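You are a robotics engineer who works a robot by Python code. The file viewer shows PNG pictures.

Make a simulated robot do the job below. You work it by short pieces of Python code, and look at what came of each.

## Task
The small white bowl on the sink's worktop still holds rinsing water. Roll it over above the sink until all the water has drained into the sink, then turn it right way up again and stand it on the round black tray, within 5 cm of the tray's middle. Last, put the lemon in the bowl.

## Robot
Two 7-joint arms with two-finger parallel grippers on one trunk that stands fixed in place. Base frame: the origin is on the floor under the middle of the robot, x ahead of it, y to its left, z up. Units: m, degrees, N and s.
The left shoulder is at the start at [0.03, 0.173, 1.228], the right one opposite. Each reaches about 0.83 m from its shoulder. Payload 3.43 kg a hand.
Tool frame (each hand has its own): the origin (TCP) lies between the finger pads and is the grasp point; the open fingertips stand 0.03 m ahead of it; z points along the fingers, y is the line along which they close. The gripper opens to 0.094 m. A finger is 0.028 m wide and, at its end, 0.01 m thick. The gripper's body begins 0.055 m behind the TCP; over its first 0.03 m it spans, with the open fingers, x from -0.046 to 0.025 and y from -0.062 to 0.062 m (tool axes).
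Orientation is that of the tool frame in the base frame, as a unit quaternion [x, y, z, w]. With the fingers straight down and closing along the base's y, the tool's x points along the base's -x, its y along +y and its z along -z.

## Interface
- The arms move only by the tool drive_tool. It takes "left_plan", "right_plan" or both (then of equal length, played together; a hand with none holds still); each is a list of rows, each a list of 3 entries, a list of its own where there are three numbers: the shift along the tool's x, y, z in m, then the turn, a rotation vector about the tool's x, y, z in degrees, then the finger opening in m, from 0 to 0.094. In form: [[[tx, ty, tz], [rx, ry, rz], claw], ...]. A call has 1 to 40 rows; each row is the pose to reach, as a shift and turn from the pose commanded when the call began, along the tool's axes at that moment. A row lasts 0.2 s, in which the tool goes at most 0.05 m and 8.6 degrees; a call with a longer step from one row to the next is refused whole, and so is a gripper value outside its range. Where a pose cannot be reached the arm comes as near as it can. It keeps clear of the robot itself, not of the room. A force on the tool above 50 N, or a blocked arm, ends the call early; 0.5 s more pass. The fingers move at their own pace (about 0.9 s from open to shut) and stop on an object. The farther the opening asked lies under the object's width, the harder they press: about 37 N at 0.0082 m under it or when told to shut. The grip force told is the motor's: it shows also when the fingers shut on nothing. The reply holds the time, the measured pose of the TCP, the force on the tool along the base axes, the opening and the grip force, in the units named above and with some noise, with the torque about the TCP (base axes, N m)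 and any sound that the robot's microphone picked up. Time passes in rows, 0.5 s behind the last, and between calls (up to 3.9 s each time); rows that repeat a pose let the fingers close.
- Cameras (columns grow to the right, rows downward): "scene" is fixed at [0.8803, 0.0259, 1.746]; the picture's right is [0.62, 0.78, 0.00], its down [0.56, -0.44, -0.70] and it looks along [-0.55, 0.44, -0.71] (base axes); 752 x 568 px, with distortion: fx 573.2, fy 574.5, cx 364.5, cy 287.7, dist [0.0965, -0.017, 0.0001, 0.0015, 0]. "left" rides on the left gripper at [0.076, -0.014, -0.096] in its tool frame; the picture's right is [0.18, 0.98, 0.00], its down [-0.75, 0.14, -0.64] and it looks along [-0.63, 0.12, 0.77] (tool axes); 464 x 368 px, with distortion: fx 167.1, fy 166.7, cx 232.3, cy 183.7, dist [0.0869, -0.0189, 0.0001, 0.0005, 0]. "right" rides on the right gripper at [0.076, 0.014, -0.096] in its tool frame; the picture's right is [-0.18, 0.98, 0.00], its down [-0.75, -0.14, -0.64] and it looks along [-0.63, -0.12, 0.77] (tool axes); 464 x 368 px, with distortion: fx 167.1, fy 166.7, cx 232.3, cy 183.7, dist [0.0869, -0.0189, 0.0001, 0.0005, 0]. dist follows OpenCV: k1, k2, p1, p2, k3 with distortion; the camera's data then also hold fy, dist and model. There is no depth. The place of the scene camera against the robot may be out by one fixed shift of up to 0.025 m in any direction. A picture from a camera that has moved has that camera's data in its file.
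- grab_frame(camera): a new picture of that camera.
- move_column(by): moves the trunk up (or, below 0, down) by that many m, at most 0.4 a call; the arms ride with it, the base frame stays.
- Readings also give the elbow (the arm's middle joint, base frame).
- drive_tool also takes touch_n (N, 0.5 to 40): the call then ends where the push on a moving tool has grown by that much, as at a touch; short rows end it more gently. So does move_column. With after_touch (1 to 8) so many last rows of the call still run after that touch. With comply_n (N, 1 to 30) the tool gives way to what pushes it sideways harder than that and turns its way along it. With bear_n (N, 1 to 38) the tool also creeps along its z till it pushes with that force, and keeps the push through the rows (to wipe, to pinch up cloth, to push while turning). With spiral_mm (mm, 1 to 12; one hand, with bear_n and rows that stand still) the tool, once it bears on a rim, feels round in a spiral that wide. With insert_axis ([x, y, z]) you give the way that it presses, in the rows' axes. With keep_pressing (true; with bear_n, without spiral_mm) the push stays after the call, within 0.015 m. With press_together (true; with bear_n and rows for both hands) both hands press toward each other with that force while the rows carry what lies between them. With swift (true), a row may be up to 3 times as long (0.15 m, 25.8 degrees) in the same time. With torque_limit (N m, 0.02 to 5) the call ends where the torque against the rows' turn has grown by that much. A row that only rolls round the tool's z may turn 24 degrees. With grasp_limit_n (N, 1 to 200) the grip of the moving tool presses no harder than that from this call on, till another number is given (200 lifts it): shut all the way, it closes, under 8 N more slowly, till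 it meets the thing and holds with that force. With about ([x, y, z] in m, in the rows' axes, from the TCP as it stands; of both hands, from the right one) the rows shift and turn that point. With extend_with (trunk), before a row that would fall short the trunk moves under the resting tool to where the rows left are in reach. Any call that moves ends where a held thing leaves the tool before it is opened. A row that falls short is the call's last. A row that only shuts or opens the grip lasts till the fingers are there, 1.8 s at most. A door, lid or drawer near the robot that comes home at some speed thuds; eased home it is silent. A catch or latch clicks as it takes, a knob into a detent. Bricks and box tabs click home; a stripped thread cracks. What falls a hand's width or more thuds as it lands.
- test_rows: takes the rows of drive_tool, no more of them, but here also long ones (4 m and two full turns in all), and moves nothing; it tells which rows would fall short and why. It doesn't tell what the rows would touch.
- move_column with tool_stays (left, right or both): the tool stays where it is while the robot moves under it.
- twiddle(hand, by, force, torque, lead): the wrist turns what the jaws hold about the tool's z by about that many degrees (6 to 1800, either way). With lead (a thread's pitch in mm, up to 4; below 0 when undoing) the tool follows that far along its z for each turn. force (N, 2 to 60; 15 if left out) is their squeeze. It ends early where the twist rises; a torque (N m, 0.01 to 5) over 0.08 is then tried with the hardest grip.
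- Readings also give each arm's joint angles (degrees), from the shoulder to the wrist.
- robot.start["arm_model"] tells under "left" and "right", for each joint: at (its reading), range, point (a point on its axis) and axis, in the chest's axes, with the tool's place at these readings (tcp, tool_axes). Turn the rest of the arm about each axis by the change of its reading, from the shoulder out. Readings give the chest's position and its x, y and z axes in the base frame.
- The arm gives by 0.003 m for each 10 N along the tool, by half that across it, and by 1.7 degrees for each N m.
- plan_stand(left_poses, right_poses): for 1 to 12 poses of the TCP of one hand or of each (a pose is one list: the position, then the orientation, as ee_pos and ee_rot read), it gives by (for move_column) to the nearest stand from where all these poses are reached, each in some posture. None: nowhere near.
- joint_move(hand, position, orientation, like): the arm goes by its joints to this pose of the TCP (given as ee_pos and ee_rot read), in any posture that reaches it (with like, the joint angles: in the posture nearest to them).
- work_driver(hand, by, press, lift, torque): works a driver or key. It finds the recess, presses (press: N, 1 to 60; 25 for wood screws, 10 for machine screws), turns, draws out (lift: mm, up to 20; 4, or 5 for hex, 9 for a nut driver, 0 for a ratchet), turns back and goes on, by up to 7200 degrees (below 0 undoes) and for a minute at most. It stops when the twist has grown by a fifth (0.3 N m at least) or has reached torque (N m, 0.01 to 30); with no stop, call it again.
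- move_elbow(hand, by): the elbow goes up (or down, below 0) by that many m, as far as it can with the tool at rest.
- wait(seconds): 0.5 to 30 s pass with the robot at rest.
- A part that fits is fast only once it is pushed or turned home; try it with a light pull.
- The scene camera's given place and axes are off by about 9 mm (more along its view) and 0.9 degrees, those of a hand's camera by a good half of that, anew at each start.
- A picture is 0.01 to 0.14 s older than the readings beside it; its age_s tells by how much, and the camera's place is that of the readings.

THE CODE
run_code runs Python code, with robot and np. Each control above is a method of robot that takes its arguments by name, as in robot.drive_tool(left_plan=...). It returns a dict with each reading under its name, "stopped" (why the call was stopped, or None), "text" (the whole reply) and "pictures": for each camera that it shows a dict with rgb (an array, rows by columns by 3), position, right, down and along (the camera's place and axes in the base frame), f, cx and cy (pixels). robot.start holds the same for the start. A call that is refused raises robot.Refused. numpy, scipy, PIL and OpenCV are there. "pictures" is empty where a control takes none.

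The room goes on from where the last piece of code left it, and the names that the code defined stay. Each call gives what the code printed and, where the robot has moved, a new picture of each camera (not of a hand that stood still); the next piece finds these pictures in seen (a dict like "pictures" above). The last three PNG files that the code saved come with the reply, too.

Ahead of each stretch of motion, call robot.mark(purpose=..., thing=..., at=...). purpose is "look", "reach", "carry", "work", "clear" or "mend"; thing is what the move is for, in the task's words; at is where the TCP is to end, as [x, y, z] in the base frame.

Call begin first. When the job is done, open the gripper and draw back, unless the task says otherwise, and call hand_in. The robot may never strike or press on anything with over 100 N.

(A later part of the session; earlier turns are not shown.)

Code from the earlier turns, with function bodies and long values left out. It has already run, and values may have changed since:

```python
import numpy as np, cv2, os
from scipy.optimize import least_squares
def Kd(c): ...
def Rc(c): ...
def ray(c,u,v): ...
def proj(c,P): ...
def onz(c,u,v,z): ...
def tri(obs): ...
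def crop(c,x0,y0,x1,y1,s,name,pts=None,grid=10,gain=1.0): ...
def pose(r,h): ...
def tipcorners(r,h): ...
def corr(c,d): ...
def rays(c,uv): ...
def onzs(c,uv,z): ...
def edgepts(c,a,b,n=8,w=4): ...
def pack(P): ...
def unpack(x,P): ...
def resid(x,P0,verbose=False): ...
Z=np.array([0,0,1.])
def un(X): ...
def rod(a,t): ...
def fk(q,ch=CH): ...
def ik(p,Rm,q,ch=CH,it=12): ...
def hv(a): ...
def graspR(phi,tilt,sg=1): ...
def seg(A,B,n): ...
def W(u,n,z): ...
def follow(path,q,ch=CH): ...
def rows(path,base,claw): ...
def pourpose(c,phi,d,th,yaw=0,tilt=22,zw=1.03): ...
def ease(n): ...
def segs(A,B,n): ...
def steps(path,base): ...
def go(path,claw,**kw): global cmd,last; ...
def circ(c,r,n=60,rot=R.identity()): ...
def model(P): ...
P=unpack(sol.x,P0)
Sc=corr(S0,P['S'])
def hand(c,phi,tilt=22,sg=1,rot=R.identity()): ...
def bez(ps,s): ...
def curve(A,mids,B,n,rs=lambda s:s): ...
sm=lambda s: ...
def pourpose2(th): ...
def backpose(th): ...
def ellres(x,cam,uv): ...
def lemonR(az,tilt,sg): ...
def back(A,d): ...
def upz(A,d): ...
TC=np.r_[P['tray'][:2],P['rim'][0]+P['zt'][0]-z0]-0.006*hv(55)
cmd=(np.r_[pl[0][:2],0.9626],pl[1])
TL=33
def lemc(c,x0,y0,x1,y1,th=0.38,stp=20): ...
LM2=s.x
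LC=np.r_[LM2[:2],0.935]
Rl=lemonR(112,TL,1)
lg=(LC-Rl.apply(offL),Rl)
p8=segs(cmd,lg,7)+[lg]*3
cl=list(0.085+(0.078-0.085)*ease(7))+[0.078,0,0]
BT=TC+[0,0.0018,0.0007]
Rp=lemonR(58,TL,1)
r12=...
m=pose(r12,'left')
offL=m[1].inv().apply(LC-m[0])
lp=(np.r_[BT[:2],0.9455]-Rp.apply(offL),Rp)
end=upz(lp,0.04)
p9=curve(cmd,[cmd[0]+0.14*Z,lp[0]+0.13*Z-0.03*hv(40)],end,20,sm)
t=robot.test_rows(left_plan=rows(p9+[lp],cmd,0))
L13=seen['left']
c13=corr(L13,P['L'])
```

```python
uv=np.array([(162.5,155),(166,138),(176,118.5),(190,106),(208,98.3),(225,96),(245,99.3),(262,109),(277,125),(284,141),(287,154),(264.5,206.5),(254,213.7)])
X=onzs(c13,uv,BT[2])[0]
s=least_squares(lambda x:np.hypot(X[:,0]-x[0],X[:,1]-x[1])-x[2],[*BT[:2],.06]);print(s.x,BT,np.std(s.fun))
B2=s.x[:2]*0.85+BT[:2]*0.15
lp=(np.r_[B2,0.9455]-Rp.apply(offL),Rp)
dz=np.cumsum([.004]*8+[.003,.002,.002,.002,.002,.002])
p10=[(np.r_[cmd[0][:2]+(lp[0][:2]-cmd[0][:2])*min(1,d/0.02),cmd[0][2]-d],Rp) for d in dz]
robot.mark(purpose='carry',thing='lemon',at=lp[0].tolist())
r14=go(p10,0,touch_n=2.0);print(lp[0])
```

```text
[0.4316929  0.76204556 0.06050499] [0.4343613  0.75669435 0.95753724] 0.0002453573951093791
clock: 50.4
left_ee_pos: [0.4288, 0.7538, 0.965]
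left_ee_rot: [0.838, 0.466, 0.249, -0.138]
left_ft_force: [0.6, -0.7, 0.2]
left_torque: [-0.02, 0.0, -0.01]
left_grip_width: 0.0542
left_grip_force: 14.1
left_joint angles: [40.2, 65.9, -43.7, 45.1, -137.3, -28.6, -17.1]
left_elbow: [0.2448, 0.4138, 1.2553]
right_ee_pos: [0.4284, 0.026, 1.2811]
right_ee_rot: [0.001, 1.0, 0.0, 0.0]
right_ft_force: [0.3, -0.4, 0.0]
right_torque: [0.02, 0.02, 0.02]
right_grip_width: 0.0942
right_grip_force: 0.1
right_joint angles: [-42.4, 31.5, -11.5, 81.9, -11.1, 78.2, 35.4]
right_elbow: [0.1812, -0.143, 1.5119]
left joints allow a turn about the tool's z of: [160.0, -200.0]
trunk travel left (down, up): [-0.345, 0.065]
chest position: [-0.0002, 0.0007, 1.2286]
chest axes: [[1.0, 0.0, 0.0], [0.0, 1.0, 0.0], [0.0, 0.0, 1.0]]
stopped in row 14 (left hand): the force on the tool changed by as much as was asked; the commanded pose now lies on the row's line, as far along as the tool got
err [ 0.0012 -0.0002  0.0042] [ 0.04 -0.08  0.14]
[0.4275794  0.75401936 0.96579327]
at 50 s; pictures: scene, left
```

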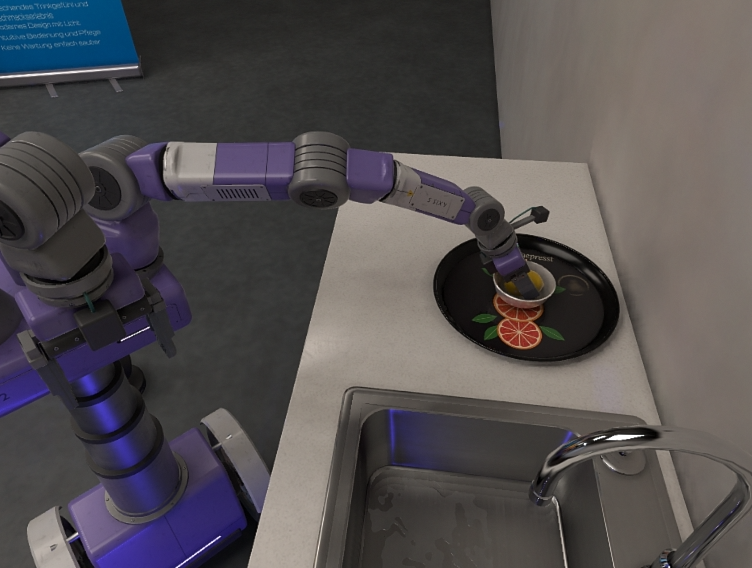

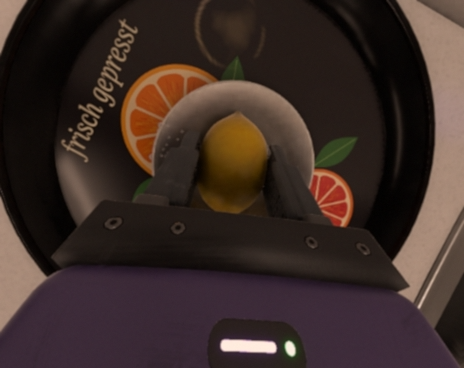

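```python
cmd=(np.r_[lp[0][:2],0.965],Rp)
end=(cmd[0]+0.16*Z-0.13*hv(58),Rp)
pp=curve(cmd,[cmd[0]+0.10*Z-0.01*hv(58)],end,10)
cl=[0.065]+[0.065 if p[2]-cmd[0][2]<0.04 else 0.094 for p,r in pp]
p11=[cmd]+pp
t=robot.test_rows(left_plan=rows(p11,cmd,cl));print(steps(p11,cmd),t['text'])
if 'every row is in reach' in t['text']:
    robot.mark(purpose='clear',thing='lemon',at=end[0].tolist())
    r15=go(p11,cl)
```

```text
(np.float64(0.03144381292176902), np.float64(0.0)) every row is in reach
clock: 53.4
left_ee_pos: [0.3584, 0.6444, 1.1241]
left_ee_rot: [0.839, 0.462, 0.25, -0.138]
left_ft_force: [-0.7, 0.1, -0.2]
left_torque: [-0.01, 0.02, -0.03]
left_grip_width: 0.0938
left_grip_force: 0.1
left_joint angles: [10.3, 29.0, -55.4, 96.4, -143.7, -17.5, -26.6]
left_elbow: [0.197, 0.3238, 1.4605]
right_ee_pos: [0.4283, 0.026, 1.2811]
right_ee_rot: [0.001, 1.0, 0.0, 0.0]
right_ft_force: [-0.3, 0.0, 0.6]
right_torque: [0.02, -0.01, 0.02]
right_grip_width: 0.0942
right_grip_force: 0.1
right_joint angles: [-42.4, 31.5, -11.5, 81.9, -11.1, 78.2, 35.4]
right_elbow: [0.1812, -0.143, 1.5119]
left joints allow a turn about the tool's z of: [160.0, -220.0]
trunk travel left (down, up): [-0.345, 0.065]
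chest position: [-0.0002, 0.0006, 1.2286]
chest axes: [[1.0, 0.0, 0.0], [0.0, 1.0, 0.0001], [0.0, -0.0001, 1.0]]
err [-0.0003  0.0006 -0.0009] [ 0.19 -0.08 -0.31]
at 53 s; pictures: scene, left
```

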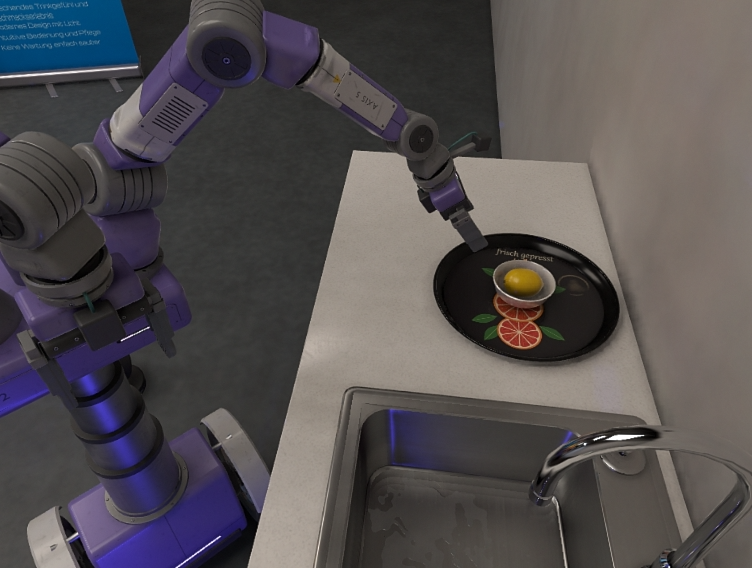

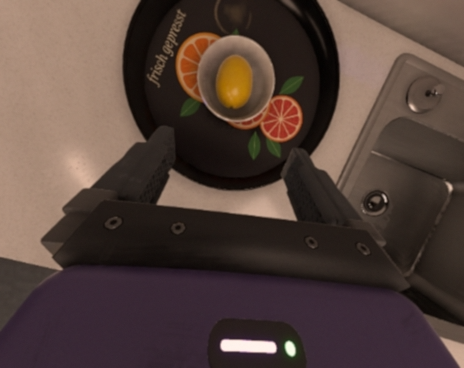

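```python
Sf=seen['scene']
crop(Sf,420,220,640,380,6,'a.png',gain=1.4,pts=proj(Sc,np.vstack([circ(BT,.06),circ(P['tray'][:3],P['tray'][3])])))
crop(Sf,240,140,700,568,3,'b.png',gain=1.3,grid=0)
print(np.linalg.norm(BT[:2]-P['tray'][:2]),np.linalg.norm(B2-P['tray'][:2]))
```

```text
0.0046418009267263525 0.005886826989198093
at 53 s; pictures: a.png, b.png
```

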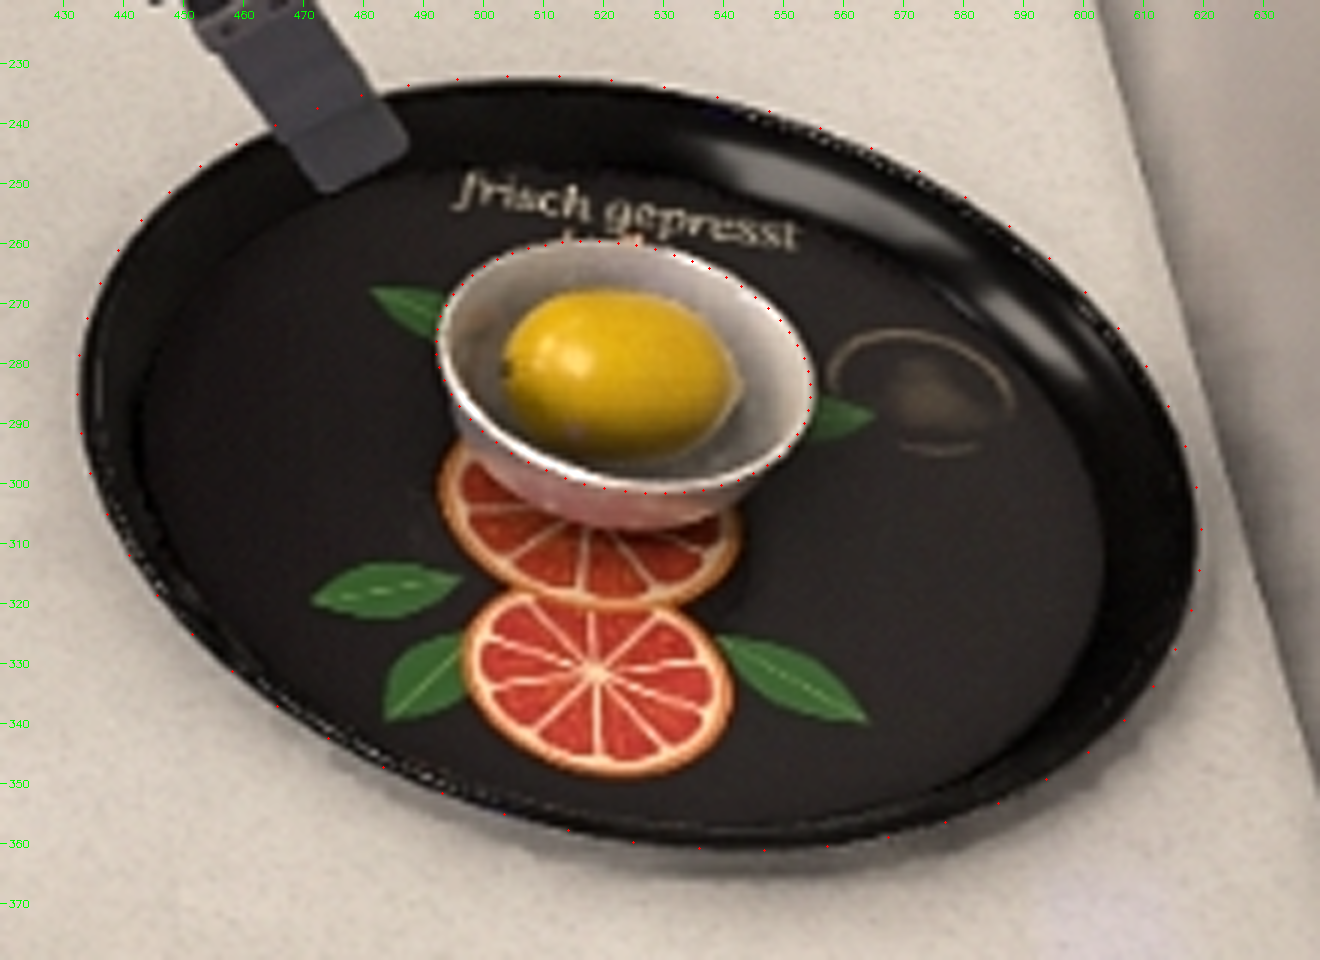

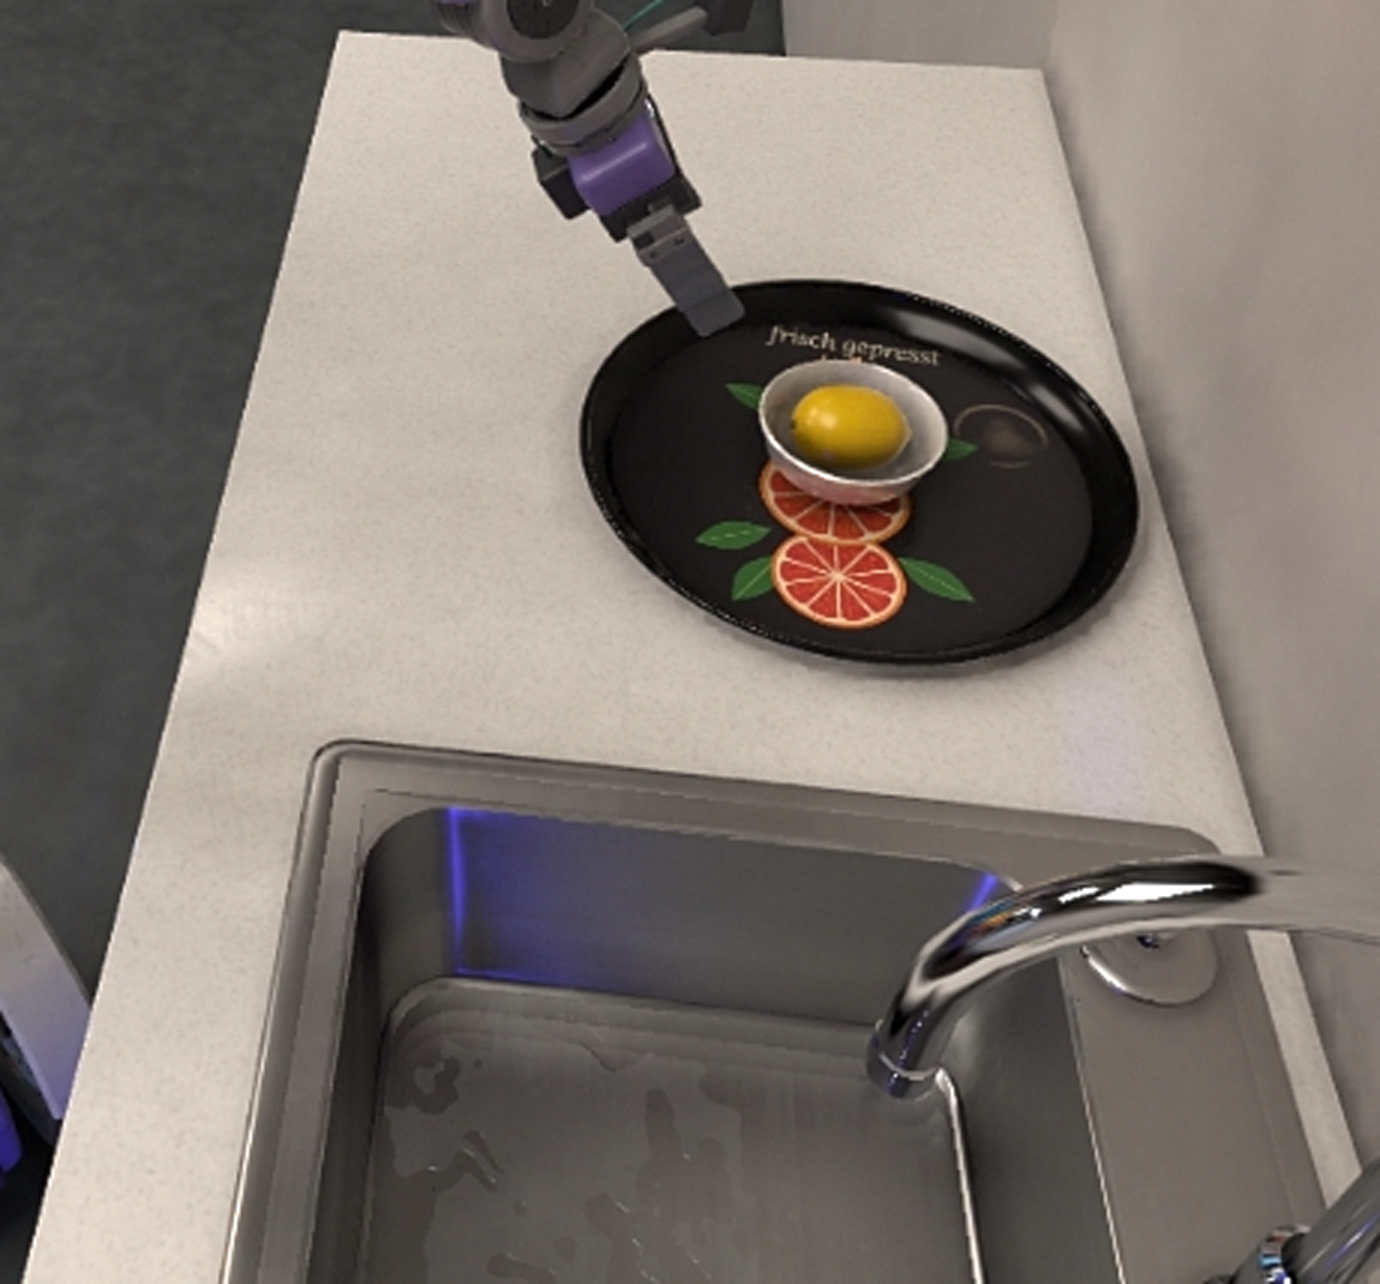

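Request:
hand_in()

```text
Handed in.
```

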